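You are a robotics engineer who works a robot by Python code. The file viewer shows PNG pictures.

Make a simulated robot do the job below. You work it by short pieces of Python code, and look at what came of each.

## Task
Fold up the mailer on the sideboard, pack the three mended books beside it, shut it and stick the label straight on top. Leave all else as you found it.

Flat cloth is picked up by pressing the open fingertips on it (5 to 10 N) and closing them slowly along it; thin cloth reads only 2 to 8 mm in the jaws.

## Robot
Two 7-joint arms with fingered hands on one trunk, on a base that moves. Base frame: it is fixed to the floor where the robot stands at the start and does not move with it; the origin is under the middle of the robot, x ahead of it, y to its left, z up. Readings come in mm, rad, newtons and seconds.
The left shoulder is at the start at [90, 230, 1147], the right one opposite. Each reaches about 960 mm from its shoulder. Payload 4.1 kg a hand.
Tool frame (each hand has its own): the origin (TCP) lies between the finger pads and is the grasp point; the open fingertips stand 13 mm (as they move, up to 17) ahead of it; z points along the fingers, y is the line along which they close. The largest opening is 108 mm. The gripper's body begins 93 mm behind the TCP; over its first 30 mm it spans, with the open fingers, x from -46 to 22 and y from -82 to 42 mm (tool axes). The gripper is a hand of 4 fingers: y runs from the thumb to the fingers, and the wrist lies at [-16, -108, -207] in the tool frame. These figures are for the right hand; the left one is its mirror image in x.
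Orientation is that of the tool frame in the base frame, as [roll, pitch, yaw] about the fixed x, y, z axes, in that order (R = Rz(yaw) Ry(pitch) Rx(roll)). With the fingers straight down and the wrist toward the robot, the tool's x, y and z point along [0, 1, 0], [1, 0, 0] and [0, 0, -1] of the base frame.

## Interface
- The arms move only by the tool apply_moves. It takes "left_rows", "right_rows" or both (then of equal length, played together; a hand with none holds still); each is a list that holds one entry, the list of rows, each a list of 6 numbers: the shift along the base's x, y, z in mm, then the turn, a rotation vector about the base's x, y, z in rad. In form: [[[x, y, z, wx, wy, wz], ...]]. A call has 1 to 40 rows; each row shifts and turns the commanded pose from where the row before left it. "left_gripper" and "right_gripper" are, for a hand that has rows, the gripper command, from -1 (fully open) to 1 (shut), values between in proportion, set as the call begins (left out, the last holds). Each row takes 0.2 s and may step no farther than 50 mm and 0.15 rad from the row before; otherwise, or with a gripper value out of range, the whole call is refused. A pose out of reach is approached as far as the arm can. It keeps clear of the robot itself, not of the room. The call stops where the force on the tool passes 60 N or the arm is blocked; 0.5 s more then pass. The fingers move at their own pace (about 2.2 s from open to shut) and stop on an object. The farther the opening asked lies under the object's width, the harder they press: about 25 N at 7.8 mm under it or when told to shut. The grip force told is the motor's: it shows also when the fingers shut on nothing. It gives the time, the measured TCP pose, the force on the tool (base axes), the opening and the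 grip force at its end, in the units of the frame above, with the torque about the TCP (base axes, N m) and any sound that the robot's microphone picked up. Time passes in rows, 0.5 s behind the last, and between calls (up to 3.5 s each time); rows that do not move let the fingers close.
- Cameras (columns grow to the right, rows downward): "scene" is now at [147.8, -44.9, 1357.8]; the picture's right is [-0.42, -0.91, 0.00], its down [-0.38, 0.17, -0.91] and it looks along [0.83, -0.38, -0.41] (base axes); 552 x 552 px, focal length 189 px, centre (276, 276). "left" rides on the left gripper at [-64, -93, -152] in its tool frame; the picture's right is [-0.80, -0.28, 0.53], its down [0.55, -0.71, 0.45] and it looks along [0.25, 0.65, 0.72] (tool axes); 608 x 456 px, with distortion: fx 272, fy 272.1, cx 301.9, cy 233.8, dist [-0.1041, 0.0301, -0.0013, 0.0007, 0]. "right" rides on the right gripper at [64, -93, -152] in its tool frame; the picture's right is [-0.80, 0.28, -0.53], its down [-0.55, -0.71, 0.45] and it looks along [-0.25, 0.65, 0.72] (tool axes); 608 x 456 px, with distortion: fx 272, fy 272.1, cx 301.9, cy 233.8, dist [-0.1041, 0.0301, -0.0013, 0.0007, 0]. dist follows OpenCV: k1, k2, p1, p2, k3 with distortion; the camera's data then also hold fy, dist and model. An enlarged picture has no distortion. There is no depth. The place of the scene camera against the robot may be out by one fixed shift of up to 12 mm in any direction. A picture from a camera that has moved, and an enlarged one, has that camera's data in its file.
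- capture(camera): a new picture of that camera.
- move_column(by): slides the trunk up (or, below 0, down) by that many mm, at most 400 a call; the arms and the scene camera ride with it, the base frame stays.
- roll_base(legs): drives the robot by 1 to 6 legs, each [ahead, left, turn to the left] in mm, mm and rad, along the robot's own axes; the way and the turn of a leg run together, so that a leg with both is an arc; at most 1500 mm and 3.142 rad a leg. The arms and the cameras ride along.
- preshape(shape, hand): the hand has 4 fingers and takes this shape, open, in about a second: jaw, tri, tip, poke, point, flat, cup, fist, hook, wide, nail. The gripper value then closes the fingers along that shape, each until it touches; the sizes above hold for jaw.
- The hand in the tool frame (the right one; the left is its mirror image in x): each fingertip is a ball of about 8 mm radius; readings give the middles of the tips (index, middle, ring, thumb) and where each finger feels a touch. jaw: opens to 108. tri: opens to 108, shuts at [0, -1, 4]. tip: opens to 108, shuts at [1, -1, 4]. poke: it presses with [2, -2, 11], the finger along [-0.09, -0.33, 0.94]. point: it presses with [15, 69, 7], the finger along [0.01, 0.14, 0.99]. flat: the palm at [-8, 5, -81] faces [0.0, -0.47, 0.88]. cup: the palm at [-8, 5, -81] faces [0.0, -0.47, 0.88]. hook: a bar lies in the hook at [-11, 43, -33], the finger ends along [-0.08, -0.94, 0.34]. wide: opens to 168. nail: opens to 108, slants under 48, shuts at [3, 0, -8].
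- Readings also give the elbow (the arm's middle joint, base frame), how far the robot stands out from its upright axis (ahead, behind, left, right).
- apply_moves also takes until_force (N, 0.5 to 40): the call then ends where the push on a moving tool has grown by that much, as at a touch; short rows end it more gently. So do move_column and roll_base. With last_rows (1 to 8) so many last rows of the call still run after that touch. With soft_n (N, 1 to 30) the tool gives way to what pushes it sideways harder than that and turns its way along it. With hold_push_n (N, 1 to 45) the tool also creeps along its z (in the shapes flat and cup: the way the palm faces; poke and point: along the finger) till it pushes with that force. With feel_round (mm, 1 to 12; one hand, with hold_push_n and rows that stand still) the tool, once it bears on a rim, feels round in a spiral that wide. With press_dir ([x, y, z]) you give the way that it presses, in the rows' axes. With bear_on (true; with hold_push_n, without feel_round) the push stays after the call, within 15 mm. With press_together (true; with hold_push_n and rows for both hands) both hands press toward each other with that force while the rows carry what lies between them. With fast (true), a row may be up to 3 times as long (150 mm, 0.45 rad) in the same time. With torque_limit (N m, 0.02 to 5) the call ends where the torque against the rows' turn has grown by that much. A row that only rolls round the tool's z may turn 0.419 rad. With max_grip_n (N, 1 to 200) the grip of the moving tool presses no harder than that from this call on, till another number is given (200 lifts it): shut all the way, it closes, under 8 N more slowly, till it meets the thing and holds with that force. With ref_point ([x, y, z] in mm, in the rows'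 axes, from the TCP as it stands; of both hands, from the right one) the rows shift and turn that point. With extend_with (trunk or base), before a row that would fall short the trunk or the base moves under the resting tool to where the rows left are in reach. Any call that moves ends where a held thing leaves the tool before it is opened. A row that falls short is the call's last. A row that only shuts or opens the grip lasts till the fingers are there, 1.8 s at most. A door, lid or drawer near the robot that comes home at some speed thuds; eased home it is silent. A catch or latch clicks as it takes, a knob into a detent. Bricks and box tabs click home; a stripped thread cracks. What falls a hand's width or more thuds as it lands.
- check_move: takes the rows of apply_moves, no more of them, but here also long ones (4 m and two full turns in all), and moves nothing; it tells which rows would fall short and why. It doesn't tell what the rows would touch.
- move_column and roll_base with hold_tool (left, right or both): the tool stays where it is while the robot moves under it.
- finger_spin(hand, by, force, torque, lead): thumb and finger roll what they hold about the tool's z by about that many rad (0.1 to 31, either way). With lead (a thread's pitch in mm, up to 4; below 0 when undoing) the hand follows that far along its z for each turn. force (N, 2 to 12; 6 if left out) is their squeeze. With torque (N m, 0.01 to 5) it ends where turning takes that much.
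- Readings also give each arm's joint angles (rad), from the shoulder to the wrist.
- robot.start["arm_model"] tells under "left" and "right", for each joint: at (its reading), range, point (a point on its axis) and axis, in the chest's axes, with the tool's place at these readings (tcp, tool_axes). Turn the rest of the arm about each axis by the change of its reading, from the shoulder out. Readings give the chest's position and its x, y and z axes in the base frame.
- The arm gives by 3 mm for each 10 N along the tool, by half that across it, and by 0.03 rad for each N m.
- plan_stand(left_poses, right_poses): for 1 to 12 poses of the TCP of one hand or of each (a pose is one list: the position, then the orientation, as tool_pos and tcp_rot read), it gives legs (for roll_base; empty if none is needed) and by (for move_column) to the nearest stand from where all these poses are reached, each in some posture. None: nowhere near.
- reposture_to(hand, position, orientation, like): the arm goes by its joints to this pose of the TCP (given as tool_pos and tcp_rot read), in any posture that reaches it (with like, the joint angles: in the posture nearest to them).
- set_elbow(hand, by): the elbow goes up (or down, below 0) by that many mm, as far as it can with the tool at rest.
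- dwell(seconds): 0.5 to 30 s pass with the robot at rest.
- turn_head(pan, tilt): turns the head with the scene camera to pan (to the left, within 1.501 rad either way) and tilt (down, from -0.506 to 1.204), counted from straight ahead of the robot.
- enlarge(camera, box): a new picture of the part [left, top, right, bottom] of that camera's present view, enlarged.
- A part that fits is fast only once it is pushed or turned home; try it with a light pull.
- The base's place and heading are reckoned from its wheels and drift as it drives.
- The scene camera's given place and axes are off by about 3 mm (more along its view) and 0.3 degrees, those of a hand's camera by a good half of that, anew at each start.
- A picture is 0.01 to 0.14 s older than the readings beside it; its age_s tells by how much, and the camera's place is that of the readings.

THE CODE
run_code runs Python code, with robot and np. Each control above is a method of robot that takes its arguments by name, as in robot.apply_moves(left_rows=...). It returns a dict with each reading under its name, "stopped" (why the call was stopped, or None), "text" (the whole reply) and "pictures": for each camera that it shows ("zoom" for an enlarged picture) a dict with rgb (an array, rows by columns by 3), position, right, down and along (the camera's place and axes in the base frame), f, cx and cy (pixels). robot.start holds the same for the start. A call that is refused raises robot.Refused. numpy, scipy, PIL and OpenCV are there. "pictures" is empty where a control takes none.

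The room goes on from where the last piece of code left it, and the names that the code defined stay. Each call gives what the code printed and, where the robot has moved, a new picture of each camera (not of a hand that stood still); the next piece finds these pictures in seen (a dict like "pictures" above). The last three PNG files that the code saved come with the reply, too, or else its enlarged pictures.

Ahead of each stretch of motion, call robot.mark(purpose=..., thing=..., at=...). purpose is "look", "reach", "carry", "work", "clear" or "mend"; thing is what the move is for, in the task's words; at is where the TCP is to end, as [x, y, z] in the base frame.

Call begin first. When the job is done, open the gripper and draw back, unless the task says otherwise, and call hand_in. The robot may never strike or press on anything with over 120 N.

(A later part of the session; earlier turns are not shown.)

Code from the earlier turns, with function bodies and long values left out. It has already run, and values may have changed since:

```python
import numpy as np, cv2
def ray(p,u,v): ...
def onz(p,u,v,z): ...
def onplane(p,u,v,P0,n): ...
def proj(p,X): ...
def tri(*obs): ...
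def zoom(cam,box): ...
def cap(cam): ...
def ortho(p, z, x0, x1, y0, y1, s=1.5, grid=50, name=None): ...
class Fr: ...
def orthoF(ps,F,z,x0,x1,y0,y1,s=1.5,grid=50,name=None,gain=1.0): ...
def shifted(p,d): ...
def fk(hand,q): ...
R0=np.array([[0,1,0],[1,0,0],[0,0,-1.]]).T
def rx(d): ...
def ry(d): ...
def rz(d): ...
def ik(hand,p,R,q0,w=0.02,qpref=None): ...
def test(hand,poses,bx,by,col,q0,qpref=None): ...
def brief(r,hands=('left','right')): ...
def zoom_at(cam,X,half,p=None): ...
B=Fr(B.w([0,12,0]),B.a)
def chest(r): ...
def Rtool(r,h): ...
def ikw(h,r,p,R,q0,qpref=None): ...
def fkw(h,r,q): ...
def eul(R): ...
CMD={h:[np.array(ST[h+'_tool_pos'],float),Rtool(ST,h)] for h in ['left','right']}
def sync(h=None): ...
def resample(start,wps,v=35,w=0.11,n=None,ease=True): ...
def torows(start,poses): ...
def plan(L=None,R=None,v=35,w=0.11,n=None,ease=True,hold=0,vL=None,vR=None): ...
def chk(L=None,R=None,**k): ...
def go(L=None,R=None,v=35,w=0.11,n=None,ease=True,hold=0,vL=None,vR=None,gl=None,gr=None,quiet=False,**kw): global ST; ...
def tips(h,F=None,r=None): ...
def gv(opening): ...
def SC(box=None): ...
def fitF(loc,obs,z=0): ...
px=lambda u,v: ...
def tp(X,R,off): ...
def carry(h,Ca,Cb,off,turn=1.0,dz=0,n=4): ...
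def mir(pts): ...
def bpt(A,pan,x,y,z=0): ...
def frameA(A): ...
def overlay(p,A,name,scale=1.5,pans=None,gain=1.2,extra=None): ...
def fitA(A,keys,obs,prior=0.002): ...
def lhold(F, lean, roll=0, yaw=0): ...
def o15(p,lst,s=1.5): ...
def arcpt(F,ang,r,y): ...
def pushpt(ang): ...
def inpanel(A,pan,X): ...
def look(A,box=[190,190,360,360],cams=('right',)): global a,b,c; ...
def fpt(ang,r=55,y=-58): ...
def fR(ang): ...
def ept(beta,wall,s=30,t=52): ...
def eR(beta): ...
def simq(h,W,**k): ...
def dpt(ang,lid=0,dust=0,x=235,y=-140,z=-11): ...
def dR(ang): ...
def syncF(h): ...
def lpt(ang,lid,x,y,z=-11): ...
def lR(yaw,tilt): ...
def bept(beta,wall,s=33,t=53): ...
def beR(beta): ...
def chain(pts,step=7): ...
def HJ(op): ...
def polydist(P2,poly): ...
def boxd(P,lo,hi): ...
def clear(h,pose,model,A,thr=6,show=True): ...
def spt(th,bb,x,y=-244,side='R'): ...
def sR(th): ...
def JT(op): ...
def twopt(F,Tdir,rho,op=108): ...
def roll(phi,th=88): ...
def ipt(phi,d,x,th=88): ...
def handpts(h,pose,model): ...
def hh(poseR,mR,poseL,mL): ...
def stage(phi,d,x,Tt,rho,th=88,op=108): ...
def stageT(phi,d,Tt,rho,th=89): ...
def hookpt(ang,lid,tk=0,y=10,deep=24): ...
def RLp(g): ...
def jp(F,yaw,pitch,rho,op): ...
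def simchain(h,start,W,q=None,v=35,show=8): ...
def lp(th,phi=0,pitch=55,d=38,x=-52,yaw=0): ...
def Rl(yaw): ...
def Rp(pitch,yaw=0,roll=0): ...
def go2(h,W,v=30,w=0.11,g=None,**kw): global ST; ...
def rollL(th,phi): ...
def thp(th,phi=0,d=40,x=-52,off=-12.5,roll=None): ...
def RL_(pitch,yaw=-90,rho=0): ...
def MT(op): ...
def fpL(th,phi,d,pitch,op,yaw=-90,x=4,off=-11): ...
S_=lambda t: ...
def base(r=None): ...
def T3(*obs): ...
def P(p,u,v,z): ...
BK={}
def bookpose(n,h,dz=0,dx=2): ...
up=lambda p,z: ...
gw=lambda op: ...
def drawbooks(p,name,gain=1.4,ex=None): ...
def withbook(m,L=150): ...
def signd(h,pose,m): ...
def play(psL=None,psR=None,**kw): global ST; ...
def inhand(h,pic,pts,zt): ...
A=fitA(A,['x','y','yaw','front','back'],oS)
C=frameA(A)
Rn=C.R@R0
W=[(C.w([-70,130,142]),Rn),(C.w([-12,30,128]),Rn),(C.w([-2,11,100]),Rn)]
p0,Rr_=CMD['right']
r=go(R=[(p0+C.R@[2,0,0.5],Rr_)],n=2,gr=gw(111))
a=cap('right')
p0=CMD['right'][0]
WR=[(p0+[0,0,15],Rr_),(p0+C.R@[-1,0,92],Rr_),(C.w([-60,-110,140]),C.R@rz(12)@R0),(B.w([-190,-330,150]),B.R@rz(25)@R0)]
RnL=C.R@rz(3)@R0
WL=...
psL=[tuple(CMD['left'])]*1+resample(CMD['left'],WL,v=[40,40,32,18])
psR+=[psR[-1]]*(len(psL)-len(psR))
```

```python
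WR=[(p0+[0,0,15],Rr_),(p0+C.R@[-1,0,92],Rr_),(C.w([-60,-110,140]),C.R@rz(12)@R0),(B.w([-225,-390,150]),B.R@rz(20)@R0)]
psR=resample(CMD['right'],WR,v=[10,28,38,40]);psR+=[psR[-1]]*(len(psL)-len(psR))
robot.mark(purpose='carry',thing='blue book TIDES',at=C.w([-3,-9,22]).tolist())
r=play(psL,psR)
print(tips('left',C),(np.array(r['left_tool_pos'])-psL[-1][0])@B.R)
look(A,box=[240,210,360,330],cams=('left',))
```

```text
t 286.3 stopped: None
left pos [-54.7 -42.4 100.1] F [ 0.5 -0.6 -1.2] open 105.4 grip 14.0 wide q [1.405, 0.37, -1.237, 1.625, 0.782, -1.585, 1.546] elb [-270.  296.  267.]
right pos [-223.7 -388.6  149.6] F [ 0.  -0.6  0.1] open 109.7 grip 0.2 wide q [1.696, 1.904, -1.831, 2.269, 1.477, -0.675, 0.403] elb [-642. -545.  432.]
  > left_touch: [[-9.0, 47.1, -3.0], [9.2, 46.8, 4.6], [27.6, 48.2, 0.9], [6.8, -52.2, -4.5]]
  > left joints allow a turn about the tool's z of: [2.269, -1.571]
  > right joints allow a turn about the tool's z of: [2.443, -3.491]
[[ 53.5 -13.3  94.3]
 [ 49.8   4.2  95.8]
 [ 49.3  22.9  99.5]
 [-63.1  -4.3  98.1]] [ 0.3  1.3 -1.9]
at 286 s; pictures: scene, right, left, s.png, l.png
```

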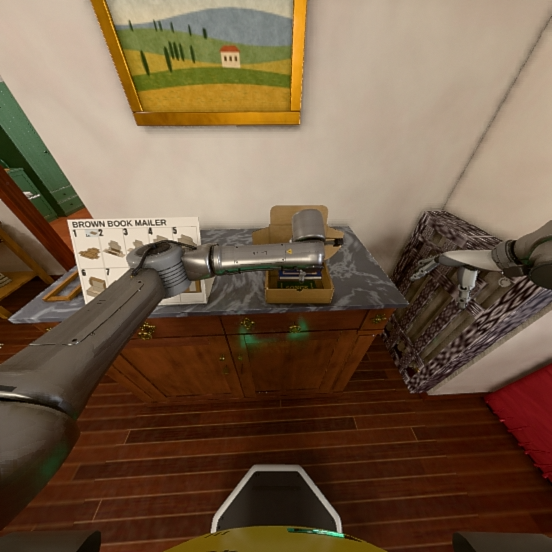

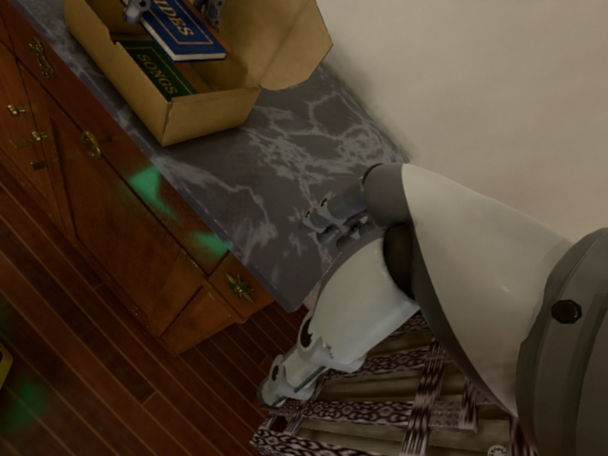

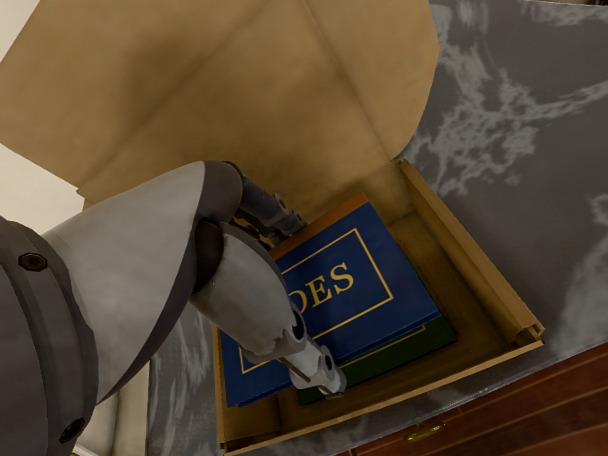

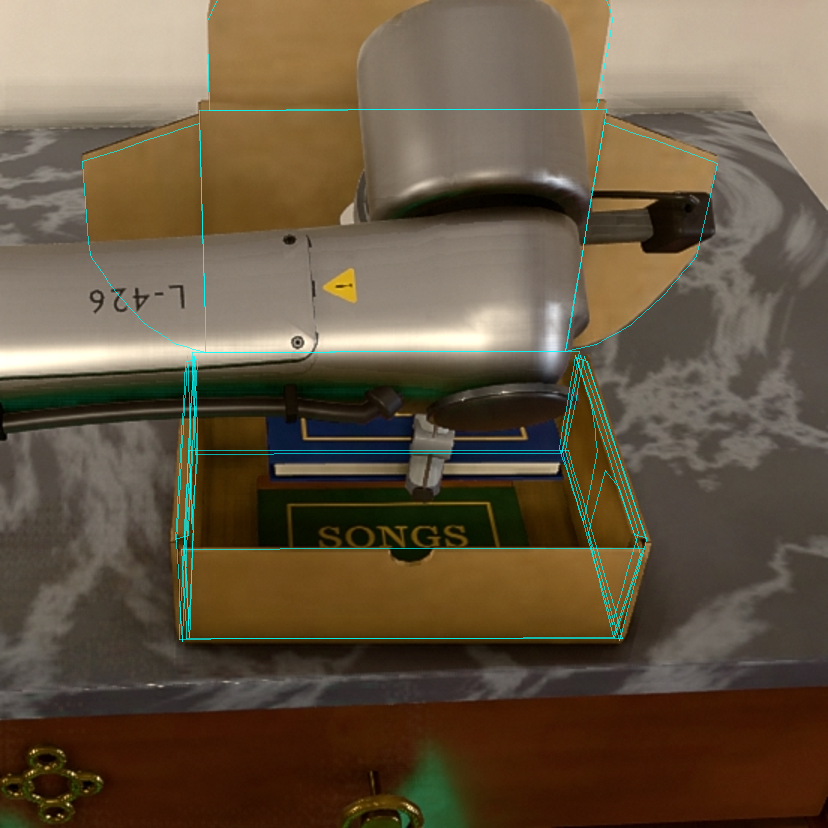

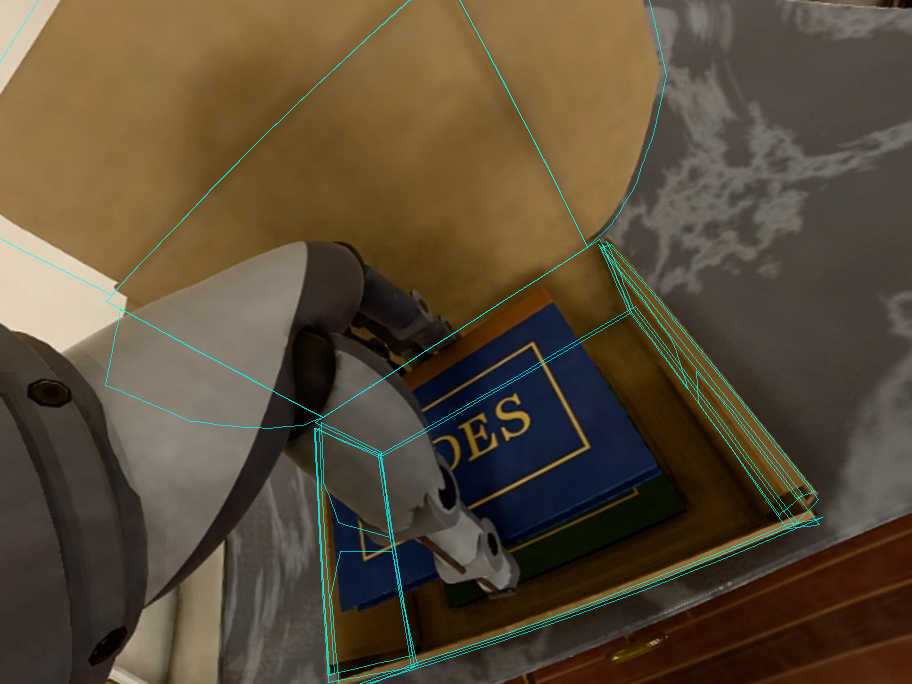

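```python
r=go(L=[(C.w([-1,-9,37]),RnL)],v=22)
if not r['stopped'] and abs(r['left_contact_force'][2])<4:
    r=go(L=[(C.w([-1,-9,12]),RnL)],n=7,ease=False,until_force=3.5)
    print(tips('left',C),r['left_touch'])
    if r['stopped'] and 'force' in r['stopped'] and B.l(r['left_tool_pos'])[2]<27:
        syncF('left');p0,Rl_=CMD['left']
        robot.mark(purpose='clear',thing='blue book TIDES',at=B.w([-215,380,150]).tolist())
        r=go(L=[(p0+C.R@[1,0,0.5],Rl_)],n=2,gl=gw(113))
        print(tips('left',C),r.get('left_touch'))
b=cap('left');overlay(b,A,'l.png',pans=[],gain=1.9)
```

```text
t 287.7 stopped: None
left pos [-53.3 -42.3  37.1] F [-0.8  0.2 -1.8] open 105.4 grip 14.4 wide q [1.337, 0.346, -1.314, 1.585, 0.707, -1.504, 1.578] elb [-277.  297.  231.]
  > left_touch: [[-9.4, 46.2, -2.8], [9.6, 48.8, 5.3], [27.4, 48.0, 1.0], [6.0, -52.9, -5.2]]
  > left joints allow a turn about the tool's z of: [2.269, -1.396]
   err left [-0.3  1.4  0.1] 0.2
t 289.5 stopped: stopped in row 6 (left hand): the force on the tool changed by as much as was asked; the commanded pose now lies on the row's line, as far along as the tool got
left pos [-53.1 -43.6  20.8] F [ 0.3 -0.2 -0.2] open 105.5 grip 14.0 wide q [1.314, 0.333, -1.326, 1.566, 0.679, -1.485, 1.58] elb [-279.  296.  220.]
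  > left_touch: [[-7.7, 47.0, -3.8], [9.2, 48.0, 4.9], [27.5, 47.6, -0.3], [6.0, -52.5, -5.3]]
  > left joints allow a turn about the tool's z of: [2.269, -1.396]
  > stopped in row 6 (left hand): the force on the tool changed by as much as was asked; the commanded pose now lies on the row's line, as far along as the tool got
   err left [-0.1  0.1  8.8] 0.2
[[ 55.1 -14.6  15.1]
 [ 51.5   3.   16.6]
 [ 51.1  21.3  21.1]
 [-61.5  -5.5  18.7]] [[-7.7, 47.0, -3.8], [9.2, 48.0, 4.9], [27.5, 47.6, -0.3], [6.0, -52.5, -5.3]]
t 291.1 stopped: None
left pos [-52.3 -44.   21.8] F [-0.4  1.2 -0.1] open 106.0 grip 0.1 wide q [1.316, 0.332, -1.325, 1.562, 0.682, -1.485, 1.576] elb [-278.  294.  221.]
  > left joints allow a turn about the tool's z of: [2.094, -1.396]
   err left [-0.1 -0.4  0.4] 0.1
[[ 63.6 -14.9  18.8]
 [ 63.    3.3  18.8]
 [ 61.7  22.3  23.2]
 [-64.5  -4.8  20.7]] None
at 291 s; pictures: scene, left, l.png
```

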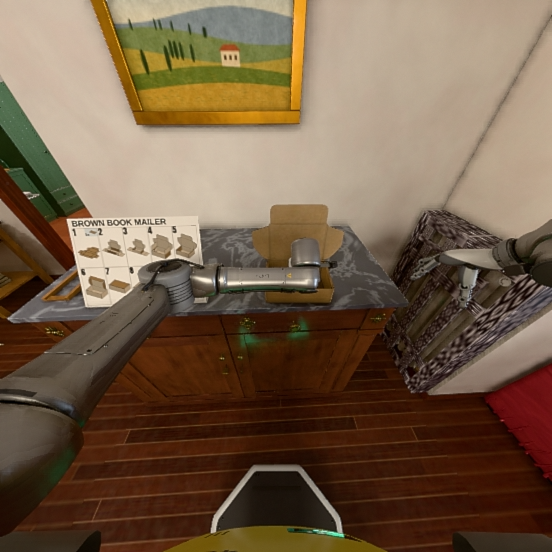

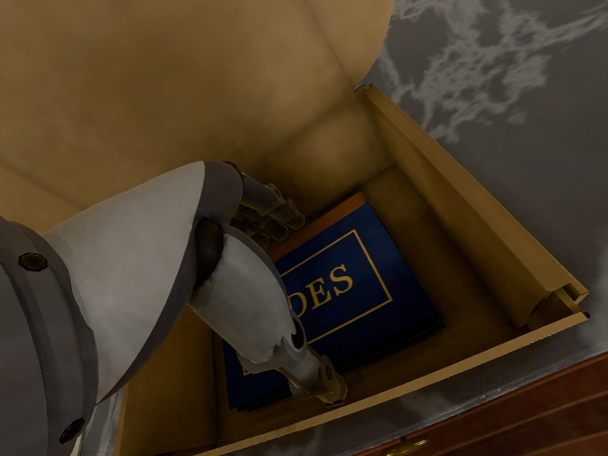

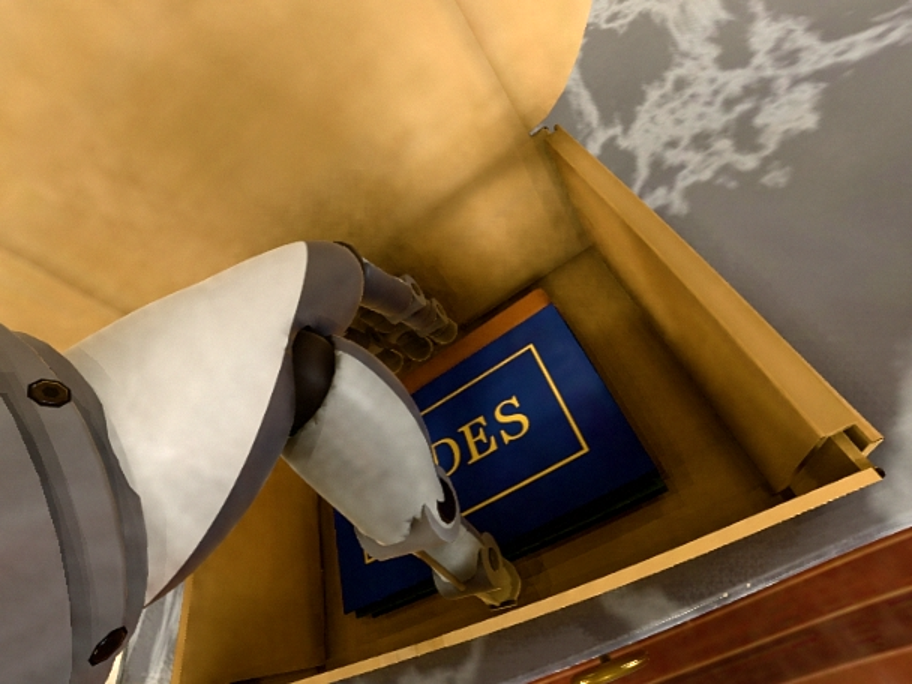

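```python
p0,Rl_=CMD['left']
WL=[(p0+C.R@[-1,0,15],Rl_),(p0+C.R@[-3,0,85],Rl_),(C.w([-60,110,142]),C.R@R0),(B.w([-205,290,150]),B.R@R0)]
r=go(L=WL,v=[10,28,38,40])
if not r['stopped']:
    robot.mark(purpose='reach',thing='red book RECIPES',at=bookpose('red','left')[0].tolist())
    r=robot.roll_base(legs=[[-3,480,0],[122,105,0]]);ST=r;sync();brief(r);print(base())
    zs=SC([170,200,260,290]);drawbooks(zs,'s.png');b=cap('left');drawbooks(b,'l.png');LP3=b
```

```text
t 294.7 stopped: None
left pos [-203.4  288.5  150.8] F [ 0.1 -0.  -0.4] open 112.9 grip 0.0 wide q [1.045, 1.339, -0.911, 2.508, 0.991, -1.492, 1.422] elb [-452.  619.  308.]
  > left joints allow a turn about the tool's z of: [4.363, -1.396]
   err left [ 1.6 -1.5  0.8] 0.3
t 299.2 stopped: None
left pos [-87.1 876.3 151. ] F [-0.3  0.7  0.3] open 112.9 grip 0.1 wide q [1.045, 1.339, -0.911, 2.51, 0.991, -1.494, 1.422] elb [-338. 1204.  312.]
right pos [-95.2 199.1 150.6] F [-0.2  0.4  0.1] open 109.7 grip 0.1 wide q [1.705, 1.904, -1.822, 2.26, 1.501, -0.689, 0.386] elb [-515.   33.  425.]
(array([-628.1,  636. ]), np.float64(0.26))
at 299 s; pictures: scene, right, left, s.png, l.png
```

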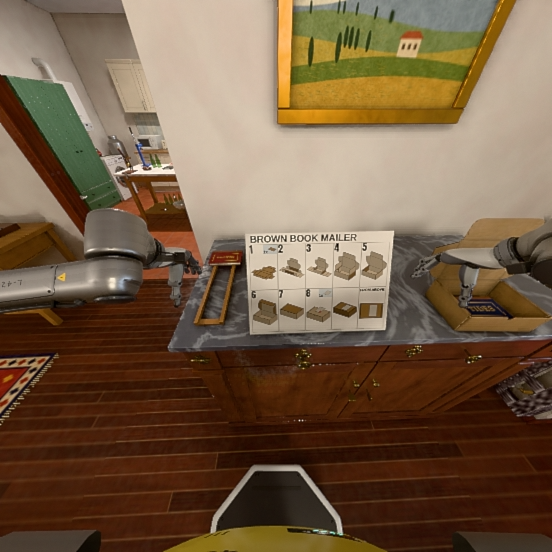

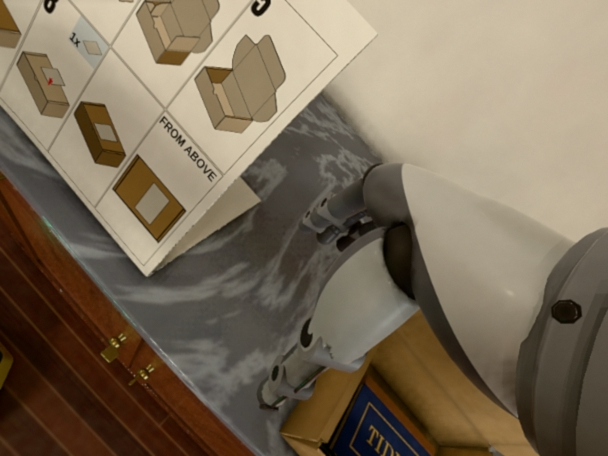

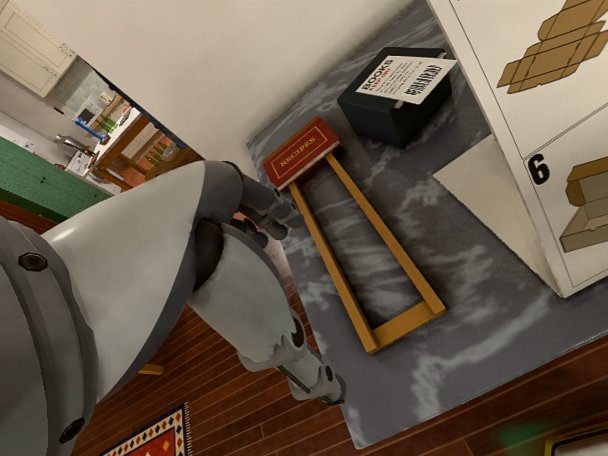

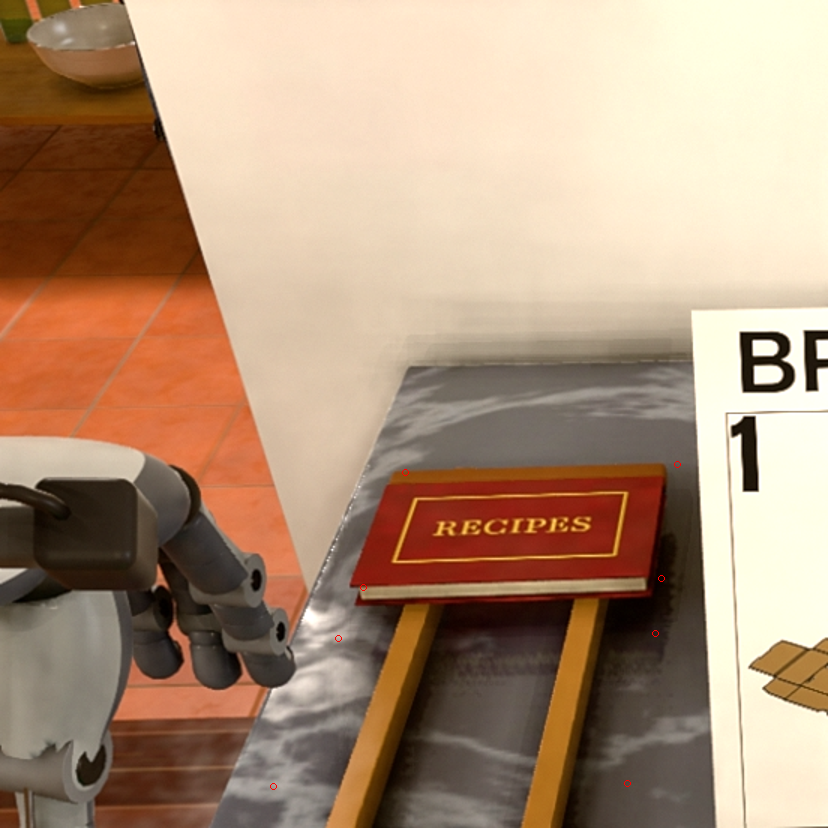

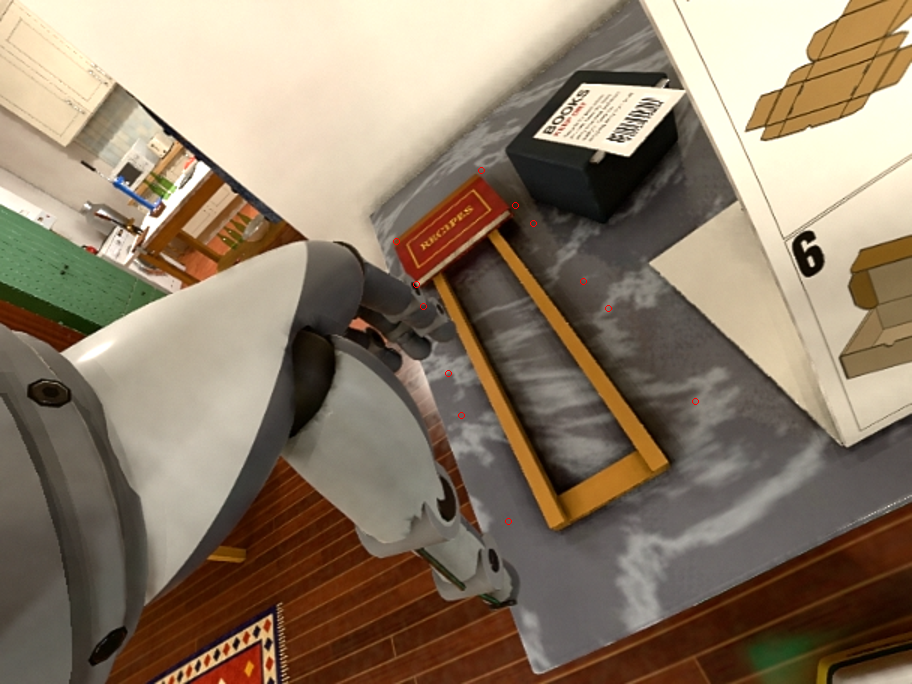

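```python
LZ3=zoom('left',[330,35,470,155]);overlay(LZ3,A,'r.png',pans=[],gain=1.3)
Q=np.array([P(zs,u,v,23) for u,v in [(350,586),(650,578),(665,464),(394,473)]]);print(Q.round(1),(Q-BK['red']).round(1));BK={'red':Q}
print([P(b,u,v,23).round(1) for u,v in [(416,283),(511,210),(478,174)]])
gL=bookpose('red','left',dz=-2,dx=0.5)
WL=[(B.w([100,865,125]),B.R@rz(2)@R0),(up(gL,75)[0]+B.R@[-30,0,0],gL[1]),up(gL,48)]
q=simchain('left',CMD['left'],WL+[gL],show=5);chk(L=WL+[gL])
print([signd('left',p,HJ(118)) for p in resample(CMD['left'],WL,40)])
```

```text
[[190.3 930.5  23. ]
 [196.7 789.9  23. ]
 [296.3 796.4  23. ]
 [287.7 934.7  23. ]] [[ 0.8  6.4  0. ]
 [ 0.1  5.6  0. ]
 [ 0.1  6.6  0. ]
 [-0.5  5.6  0. ]]
[array([191.4, 923.7,  23. ]), array([194.9, 790.5,  23. ]), array([295.2, 795.2,  23. ])]
[1.06, 1.3, -0.93, 2.45, 0.98, -1.49, 1.4] 0.0 elb [-290. 1226.  304.] wr [-138.  923.  356.]
[1.09, 1.19, -0.97, 2.24, 0.95, -1.45, 1.3] 0.0 elb [-257. 1202.  289.] wr [-73. 919. 347.]
[1.14, 1.08, -1.01, 2.01, 0.93, -1.4, 1.2] 0.0 elb [-225. 1174.  278.] wr [ -8. 915. 338.]
[1.19, 0.96, -1.05, 1.76, 0.91, -1.33, 1.1] 0.0 elb [-194. 1138.  270.] wr [ 56. 910. 326.]
[1.24, 0.83, -1.08, 1.47, 0.92, -1.23, 0.99] 0.0 elb [-163. 1093.  264.] wr [120. 904. 309.]
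[1.28, 0.68, -1.12, 1.15, 0.94, -1.11, 0.86] 0.0 elb [-138. 1040.  254.] wr [175. 902. 276.]
[1.22, 0.64, -1.15, 1.1, 0.89, -1.03, 0.88] 0.0 elb [-141. 1034.  228.] wr [176. 902. 227.]
[1.22, 0.64, -1.15, 1.1, 0.89, -1.03, 0.88] 0.0 elb [-141. 1034.  228.] wr [176. 902. 227.]
13 rows; every row is in reach
left fingertips at the last pose, as now bent (base frame): [[740.0, 674.0, 1031.0], [733.0, 691.0, 1030.0], [727.0, 709.0, 1034.0], [614.0, 644.0, 1032.0]]
[139, 136, 107, 81, 64, 61, 75, 99, 128, 143]
at 299 s; pictures: scene, r.png
```

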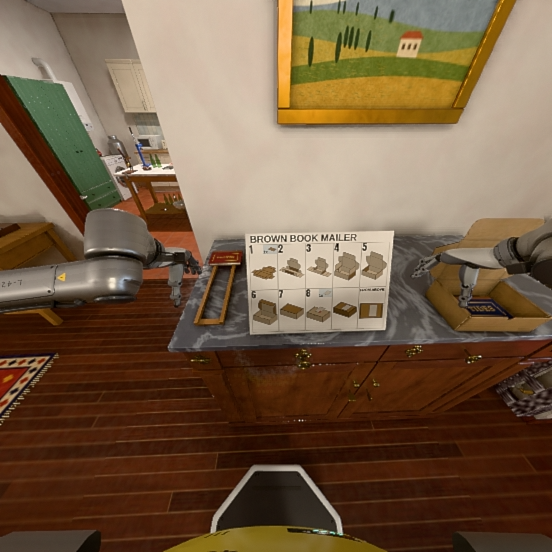

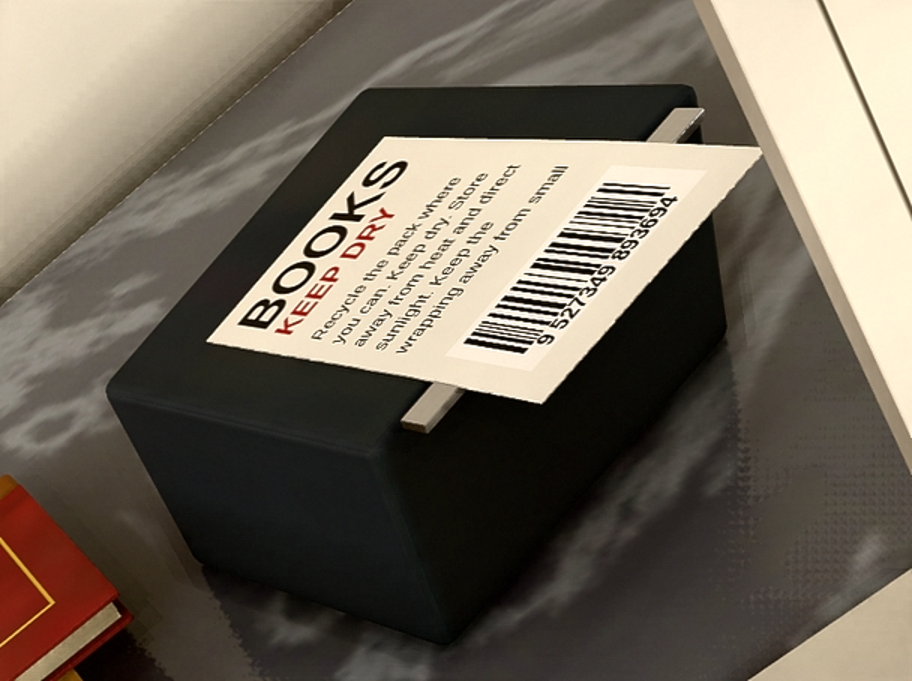

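```python
r=go(L=WL,v=[40,36,20],gl=gw(119))
print(tips('left',B),r['left_fingertips'])
b=cap('left');drawbooks(b,'l.png');LP4=b
```

```text
t 302.1 stopped: None
left pos [242.9 853.2  68.6] F [-0.3 -0.2 -0.4] open 120.6 grip 0.1 wide q [1.255, 0.681, -1.107, 1.168, 0.915, -1.101, 0.866] elb [-181. 1009.  257.]
  > left joints allow a turn about the tool's z of: [0.873, -1.047]
   err left [-0.8 -1.7  1.1] 0.3
[[310.4 847.3  69.3]
 [310.  866.4  67.2]
 [308.  884.1  71.4]
 [176.1 857.8  69.1]] [[-9.2, 67.1, -0.5], [9.9, 67.6, 1.6], [27.7, 66.5, -2.6], [7.9, -66.5, -0.7]]
at 302 s; pictures: scene, left, l.png
```

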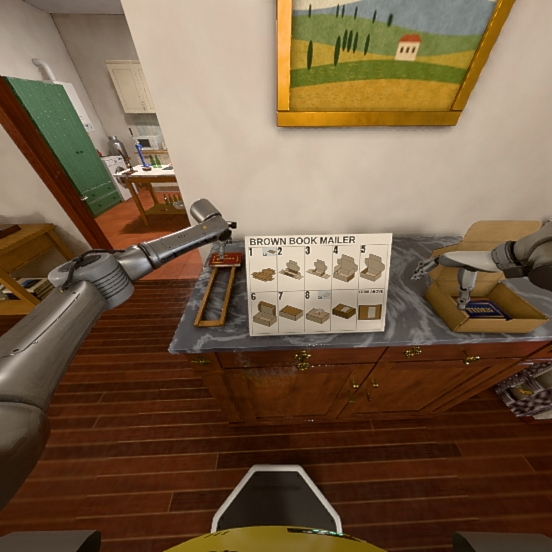

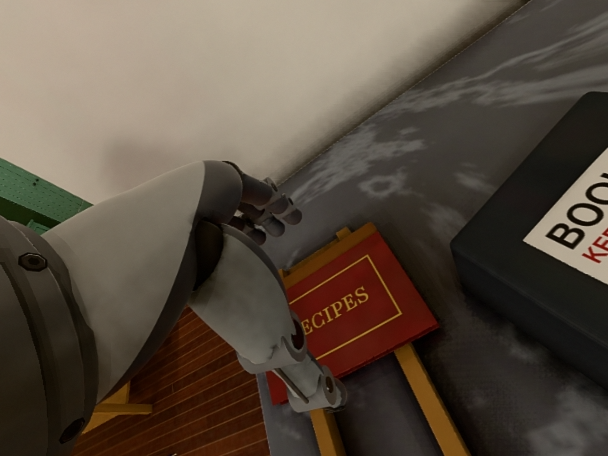

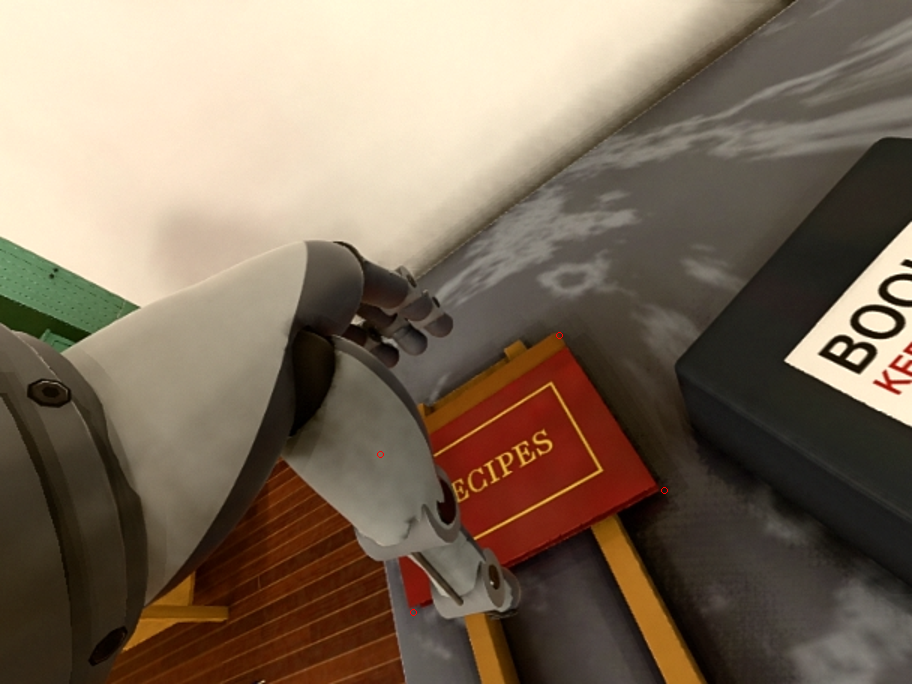

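```python
print(P(b,470,378,8).round(1),P(b,505,348,11).round(1),P(b,660,487,24).round(1),P(b,560,337,24).round(1))
p=(gL[0]+B.R@[0,1.5,0],gL[1])
r=go(L=[p],v=15)
print(tips('left',B),r.get('left_touch'))
if not r['stopped'] and abs(r['left_contact_force'][2])<4:
    dz=20.5-B.l(r['left_tool_pos'])[2]
    p=(p[0]+[0,0,np.clip(dz,-3,1)],p[1])
    r=go(L=[p],n=1,hold=3,gl=gw(70),max_grip_n=14)
    print(tips('left',B),r.get('left_touch'),r['left_fingertips'])
b=cap('left');drawbooks(b,'l.png');LP5=b
```

```text
[315.2 862.8   8. ] [319.2 831.6  11. ] [198.6 790.7  24. ] [294.7 796.6  24. ]
t 303.4 stopped: None
left pos [245.1 855.5  19.8] F [-0.1 -0.4 -0.9] open 120.6 grip 0.0 wide q [1.197, 0.646, -1.117, 1.117, 0.869, -1.033, 0.867] elb [-184. 1006.  229.]
  > left joints allow a turn about the tool's z of: [0.873, -1.047]
   err left [ 1.4 -0.9  0.3] 0.5
[[312.5 849.4  20.5]
 [312.2 868.5  18.4]
 [310.2 886.2  22.5]
 [178.3 860.4  20.3]] None
t 305.1 stopped: None
left pos [244.8 856.8  22. ] F [0.7 0.2 3.1] open 101.3 grip 14.0 wide q [1.201, 0.646, -1.117, 1.117, 0.873, -1.038, 0.866] elb [-185. 1002.  234.]
  > left_touch: [[-8.9, 48.9, 0.9], [9.9, 49.0, 4.9], [28.0, 48.9, -1.0], [5.9, -51.0, -2.5]]
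  > left joints allow a turn about the tool's z of: [0.873, -1.047]
   err left [1.1 0.4 1.8] 0.3
[[299.4 850.2  16.9]
 [299.3 869.   18.3]
 [297.4 887.9  21.9]
 [185.6 861.2  20.3]] [[-8.9, 48.9, 0.9], [9.9, 49.0, 4.9], [28.0, 48.9, -1.0], [5.9, -51.0, -2.5]] [[-9.2, 54.3, 5.0], [9.5, 55.1, 3.6], [28.5, 54.1, 0.0], [7.3, -58.9, 1.9]]
at 305 s; pictures: scene, left, l.png
```

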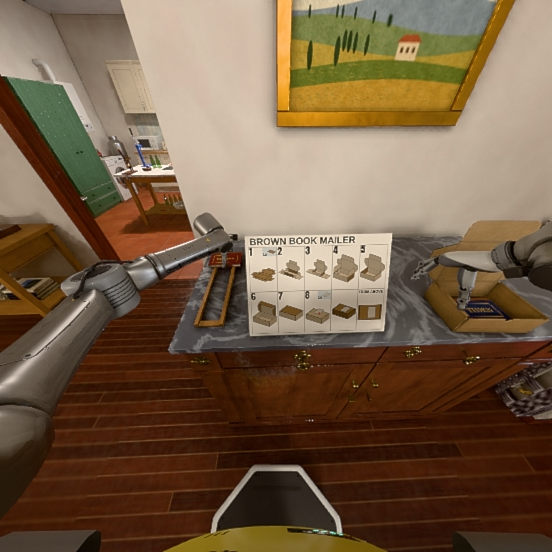

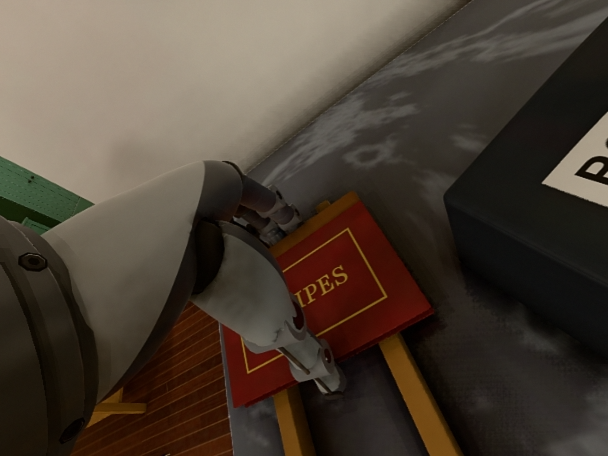

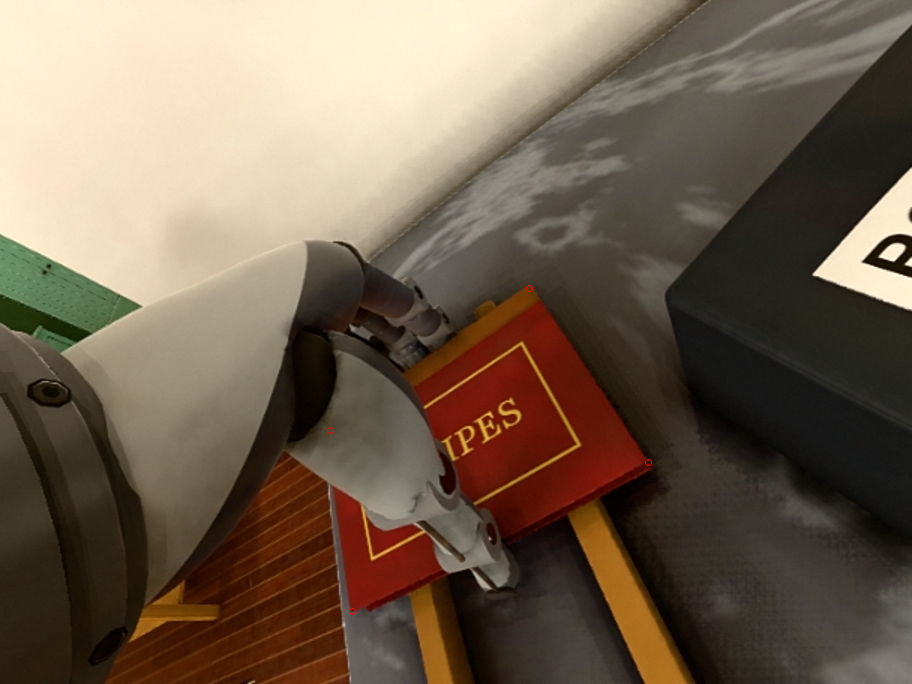

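```python
syncF('left');p0,R0L=CMD['left']
cL_=(B.w([-75,880,150]),B.R@R0)
WL=[(p0+[0,0,14],R0L),(p0+B.R@[-15,4,70],R0L),(B.w([120,875,130]),B.R@rz(1)@R0),cL_]
psL=resample(CMD['left'],WL,v=[9,25,38,40])
print([signd('left',b_,withbook(HJ(104))) for b_ in psL])
path=[(-122*f,-60*f) for f in np.linspace(0,1,5)]+[(-122,-60-d) for d in range(100,620,100)]
print([signd('left',(cL_[0]+B.R@[x,y,0],cL_[1]),withbook(HJ(104))) for x,y in path])
print([clear('right',(CMD['right'][0]+B.R@[x,y,0],CMD['right'][1]),HJ(110),{**A,'y':A['y']+6},thr=30,show=False) for x,y in path])
robot.mark(purpose='carry',thing='red book RECIPES',at=C.w([-1,-9,33]).tolist())
r=play(psL,None)
if not r['stopped'] and r['left_opening']>90:
    LZ6=zoom('left',[320,20,480,160])
    r=robot.roll_base(legs=[[-122,-60,0],[0,-615,0]]);ST=r;sync();brief(r);print(base())
    c=SC([228,200,322,310]);overlay(c,A,'s.png',gain=1.4);b=cap('left');overlay(b,A,'l.png');a=cap('right');overlay(a,A,'r.png')
```

```text
[148, 147, 142, 133, 114, 91, 78, 75, 84, 103, 99, 100, 100]
[100, 85, 77, 79, 91, 59, 61, 64, 67, 70, 83]
[[], [], [], [], [], [], [], [], [], [], []]
t 308.2 stopped: None
left pos [-75.2 880.5 147.1] F [-0.3 -0.4 -1.5] open 100.7 grip 14.2 wide q [1.004, 1.321, -0.918, 2.477, 0.932, -1.466, 1.393] elb [-337. 1199.  308.]
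  > left_touch: [[-8.9, 48.8, 2.9], [10.8, 49.1, 4.0], [26.5, 49.4, 0.7], [6.1, -50.4, -0.4]]
  > left joints allow a turn about the tool's z of: [4.363, -1.571]
t 313.4 stopped: None
left pos [-192.   198.1  148.3] F [ 0.4  0.2 -2. ] open 101.3 grip 13.3 wide q [1.005, 1.323, -0.918, 2.475, 0.937, -1.464, 1.388] elb [-460.  518.  309.]
right pos [-204.5 -483.6  148.9] F [ 0.6  0.  -0.4] open 109.7 grip 0.0 wide q [1.67, 1.899, -1.819, 2.262, 1.471, -0.663, 0.401] elb [-617. -654.  436.]
  > left_touch: [[-8.7, 49.2, 3.1], [9.5, 49.8, 3.7], [27.3, 49.6, -0.9], [6.4, -50.2, -0.9]]
(array([-739.2,  -51.9]), np.float64(0.95))
at 313 s; pictures: scene, right, left, s.png, l.png, r.png
```

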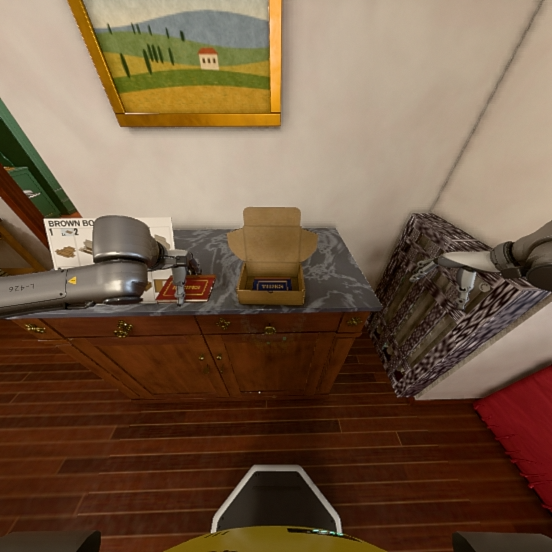

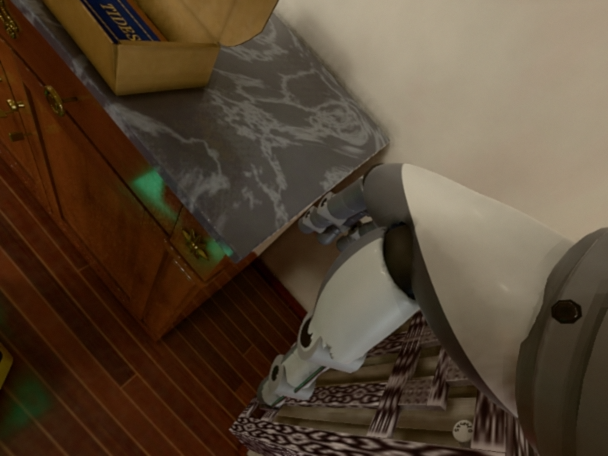

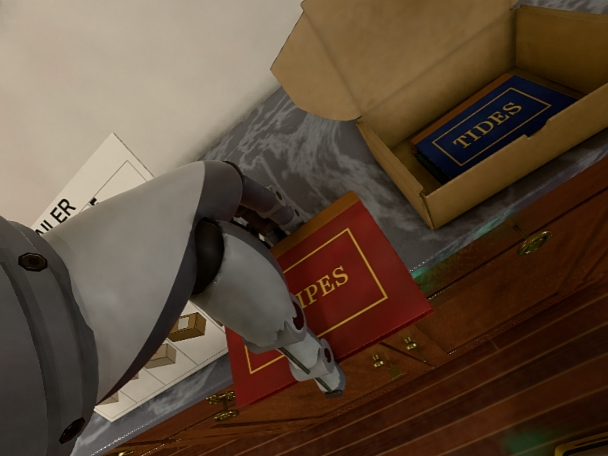

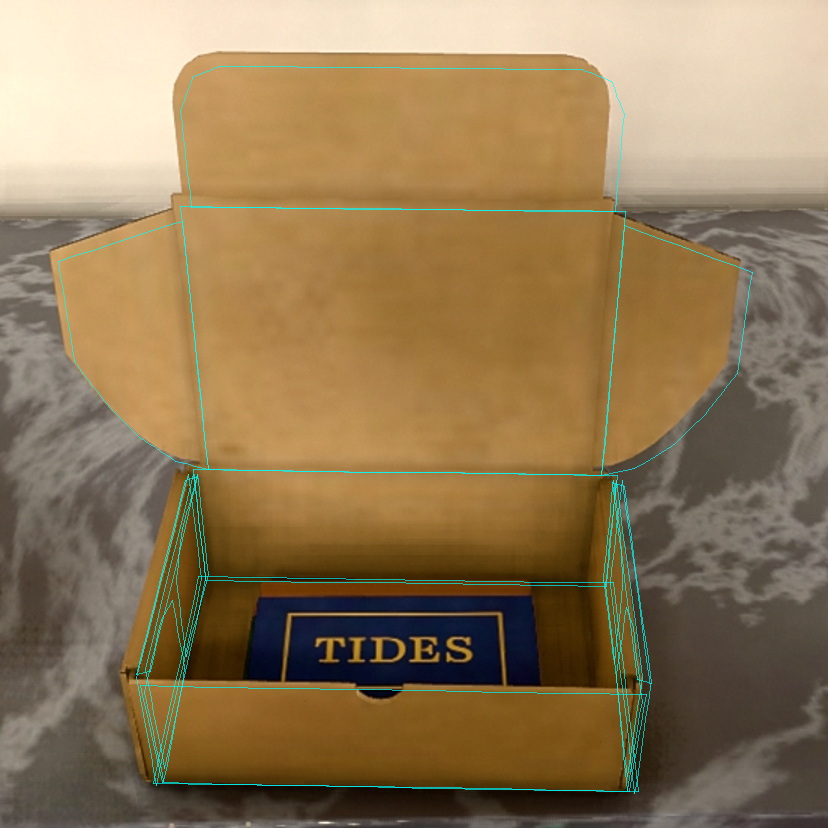

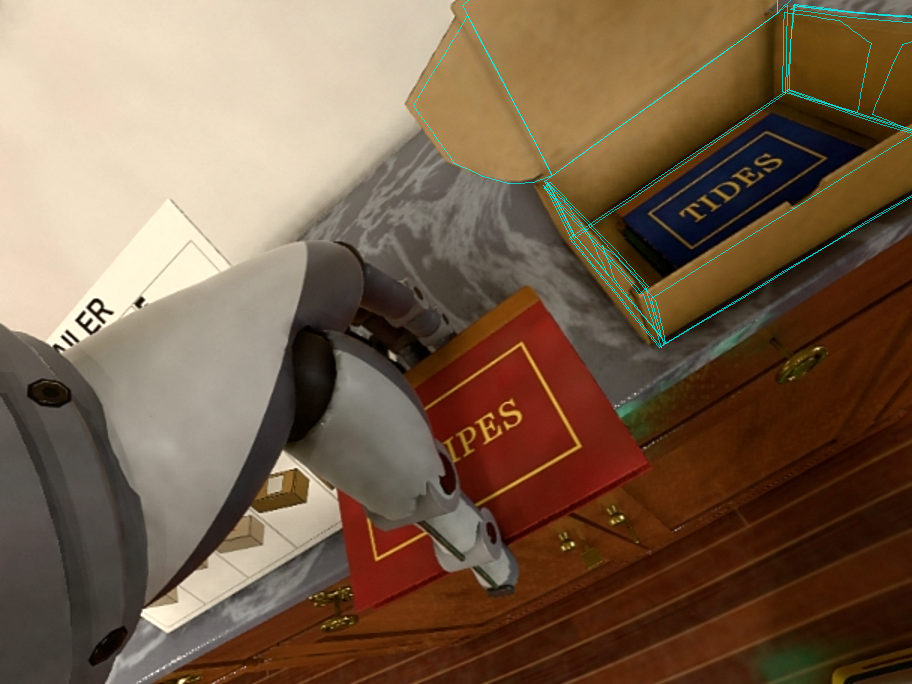

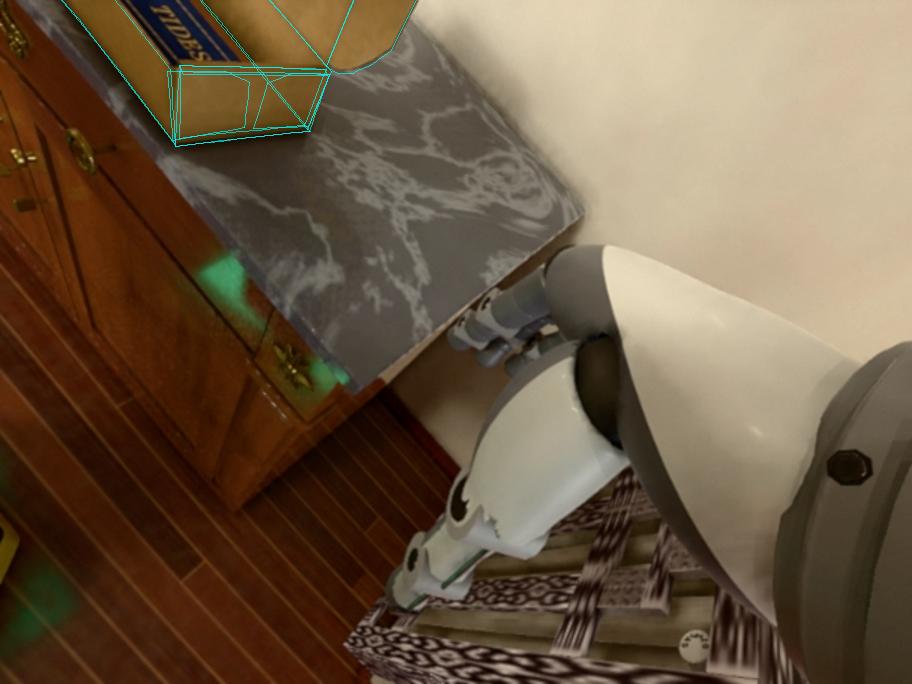

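```python
import inspect
look(A,box=[170,170,400,400],cams=('right','left'))
```

```text
at 313 s; pictures: s.png, r.png, l.png
```

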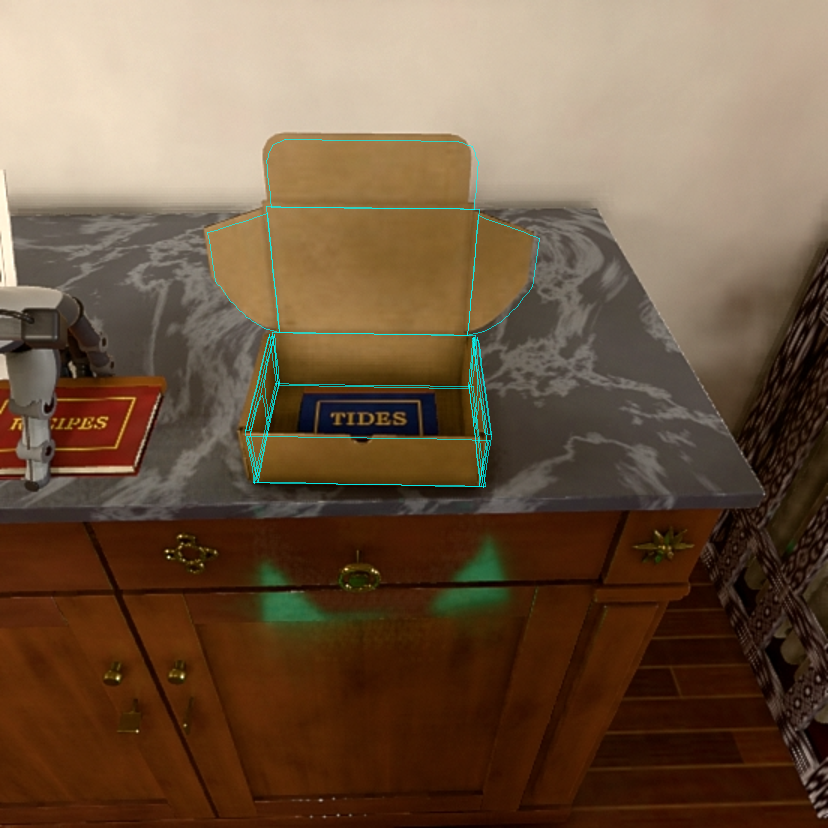

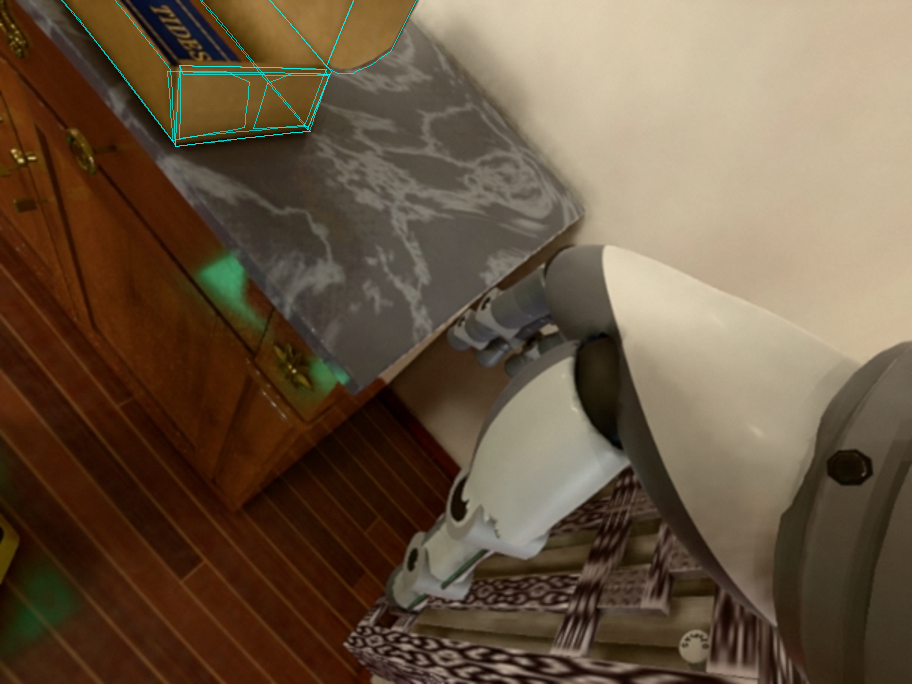

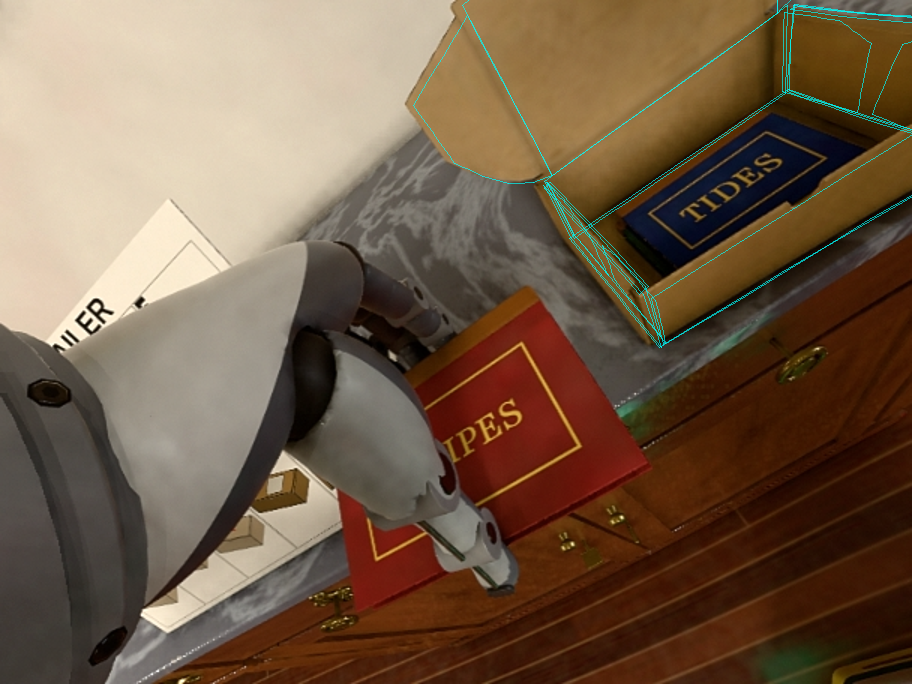

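```python
c=SC([220,200,330,310]);overlay(c,A,'s.png',pans=[],gain=1.4)
b=zoom('left',[330,0,608,240]);overlay(b,A,'l.png',pans=[],gain=1.5)
a=zoom('right',[60,0,290,150]);overlay(a,A,'r.png',pans=[],gain=1.5)
print(c['rgb'].shape,b['rgb'].shape,a['rgb'].shape)
```

```text
(552, 552, 3) (454, 608, 3) (454, 608, 3)
at 313 s; pictures: s.png, l.png, r.png
```

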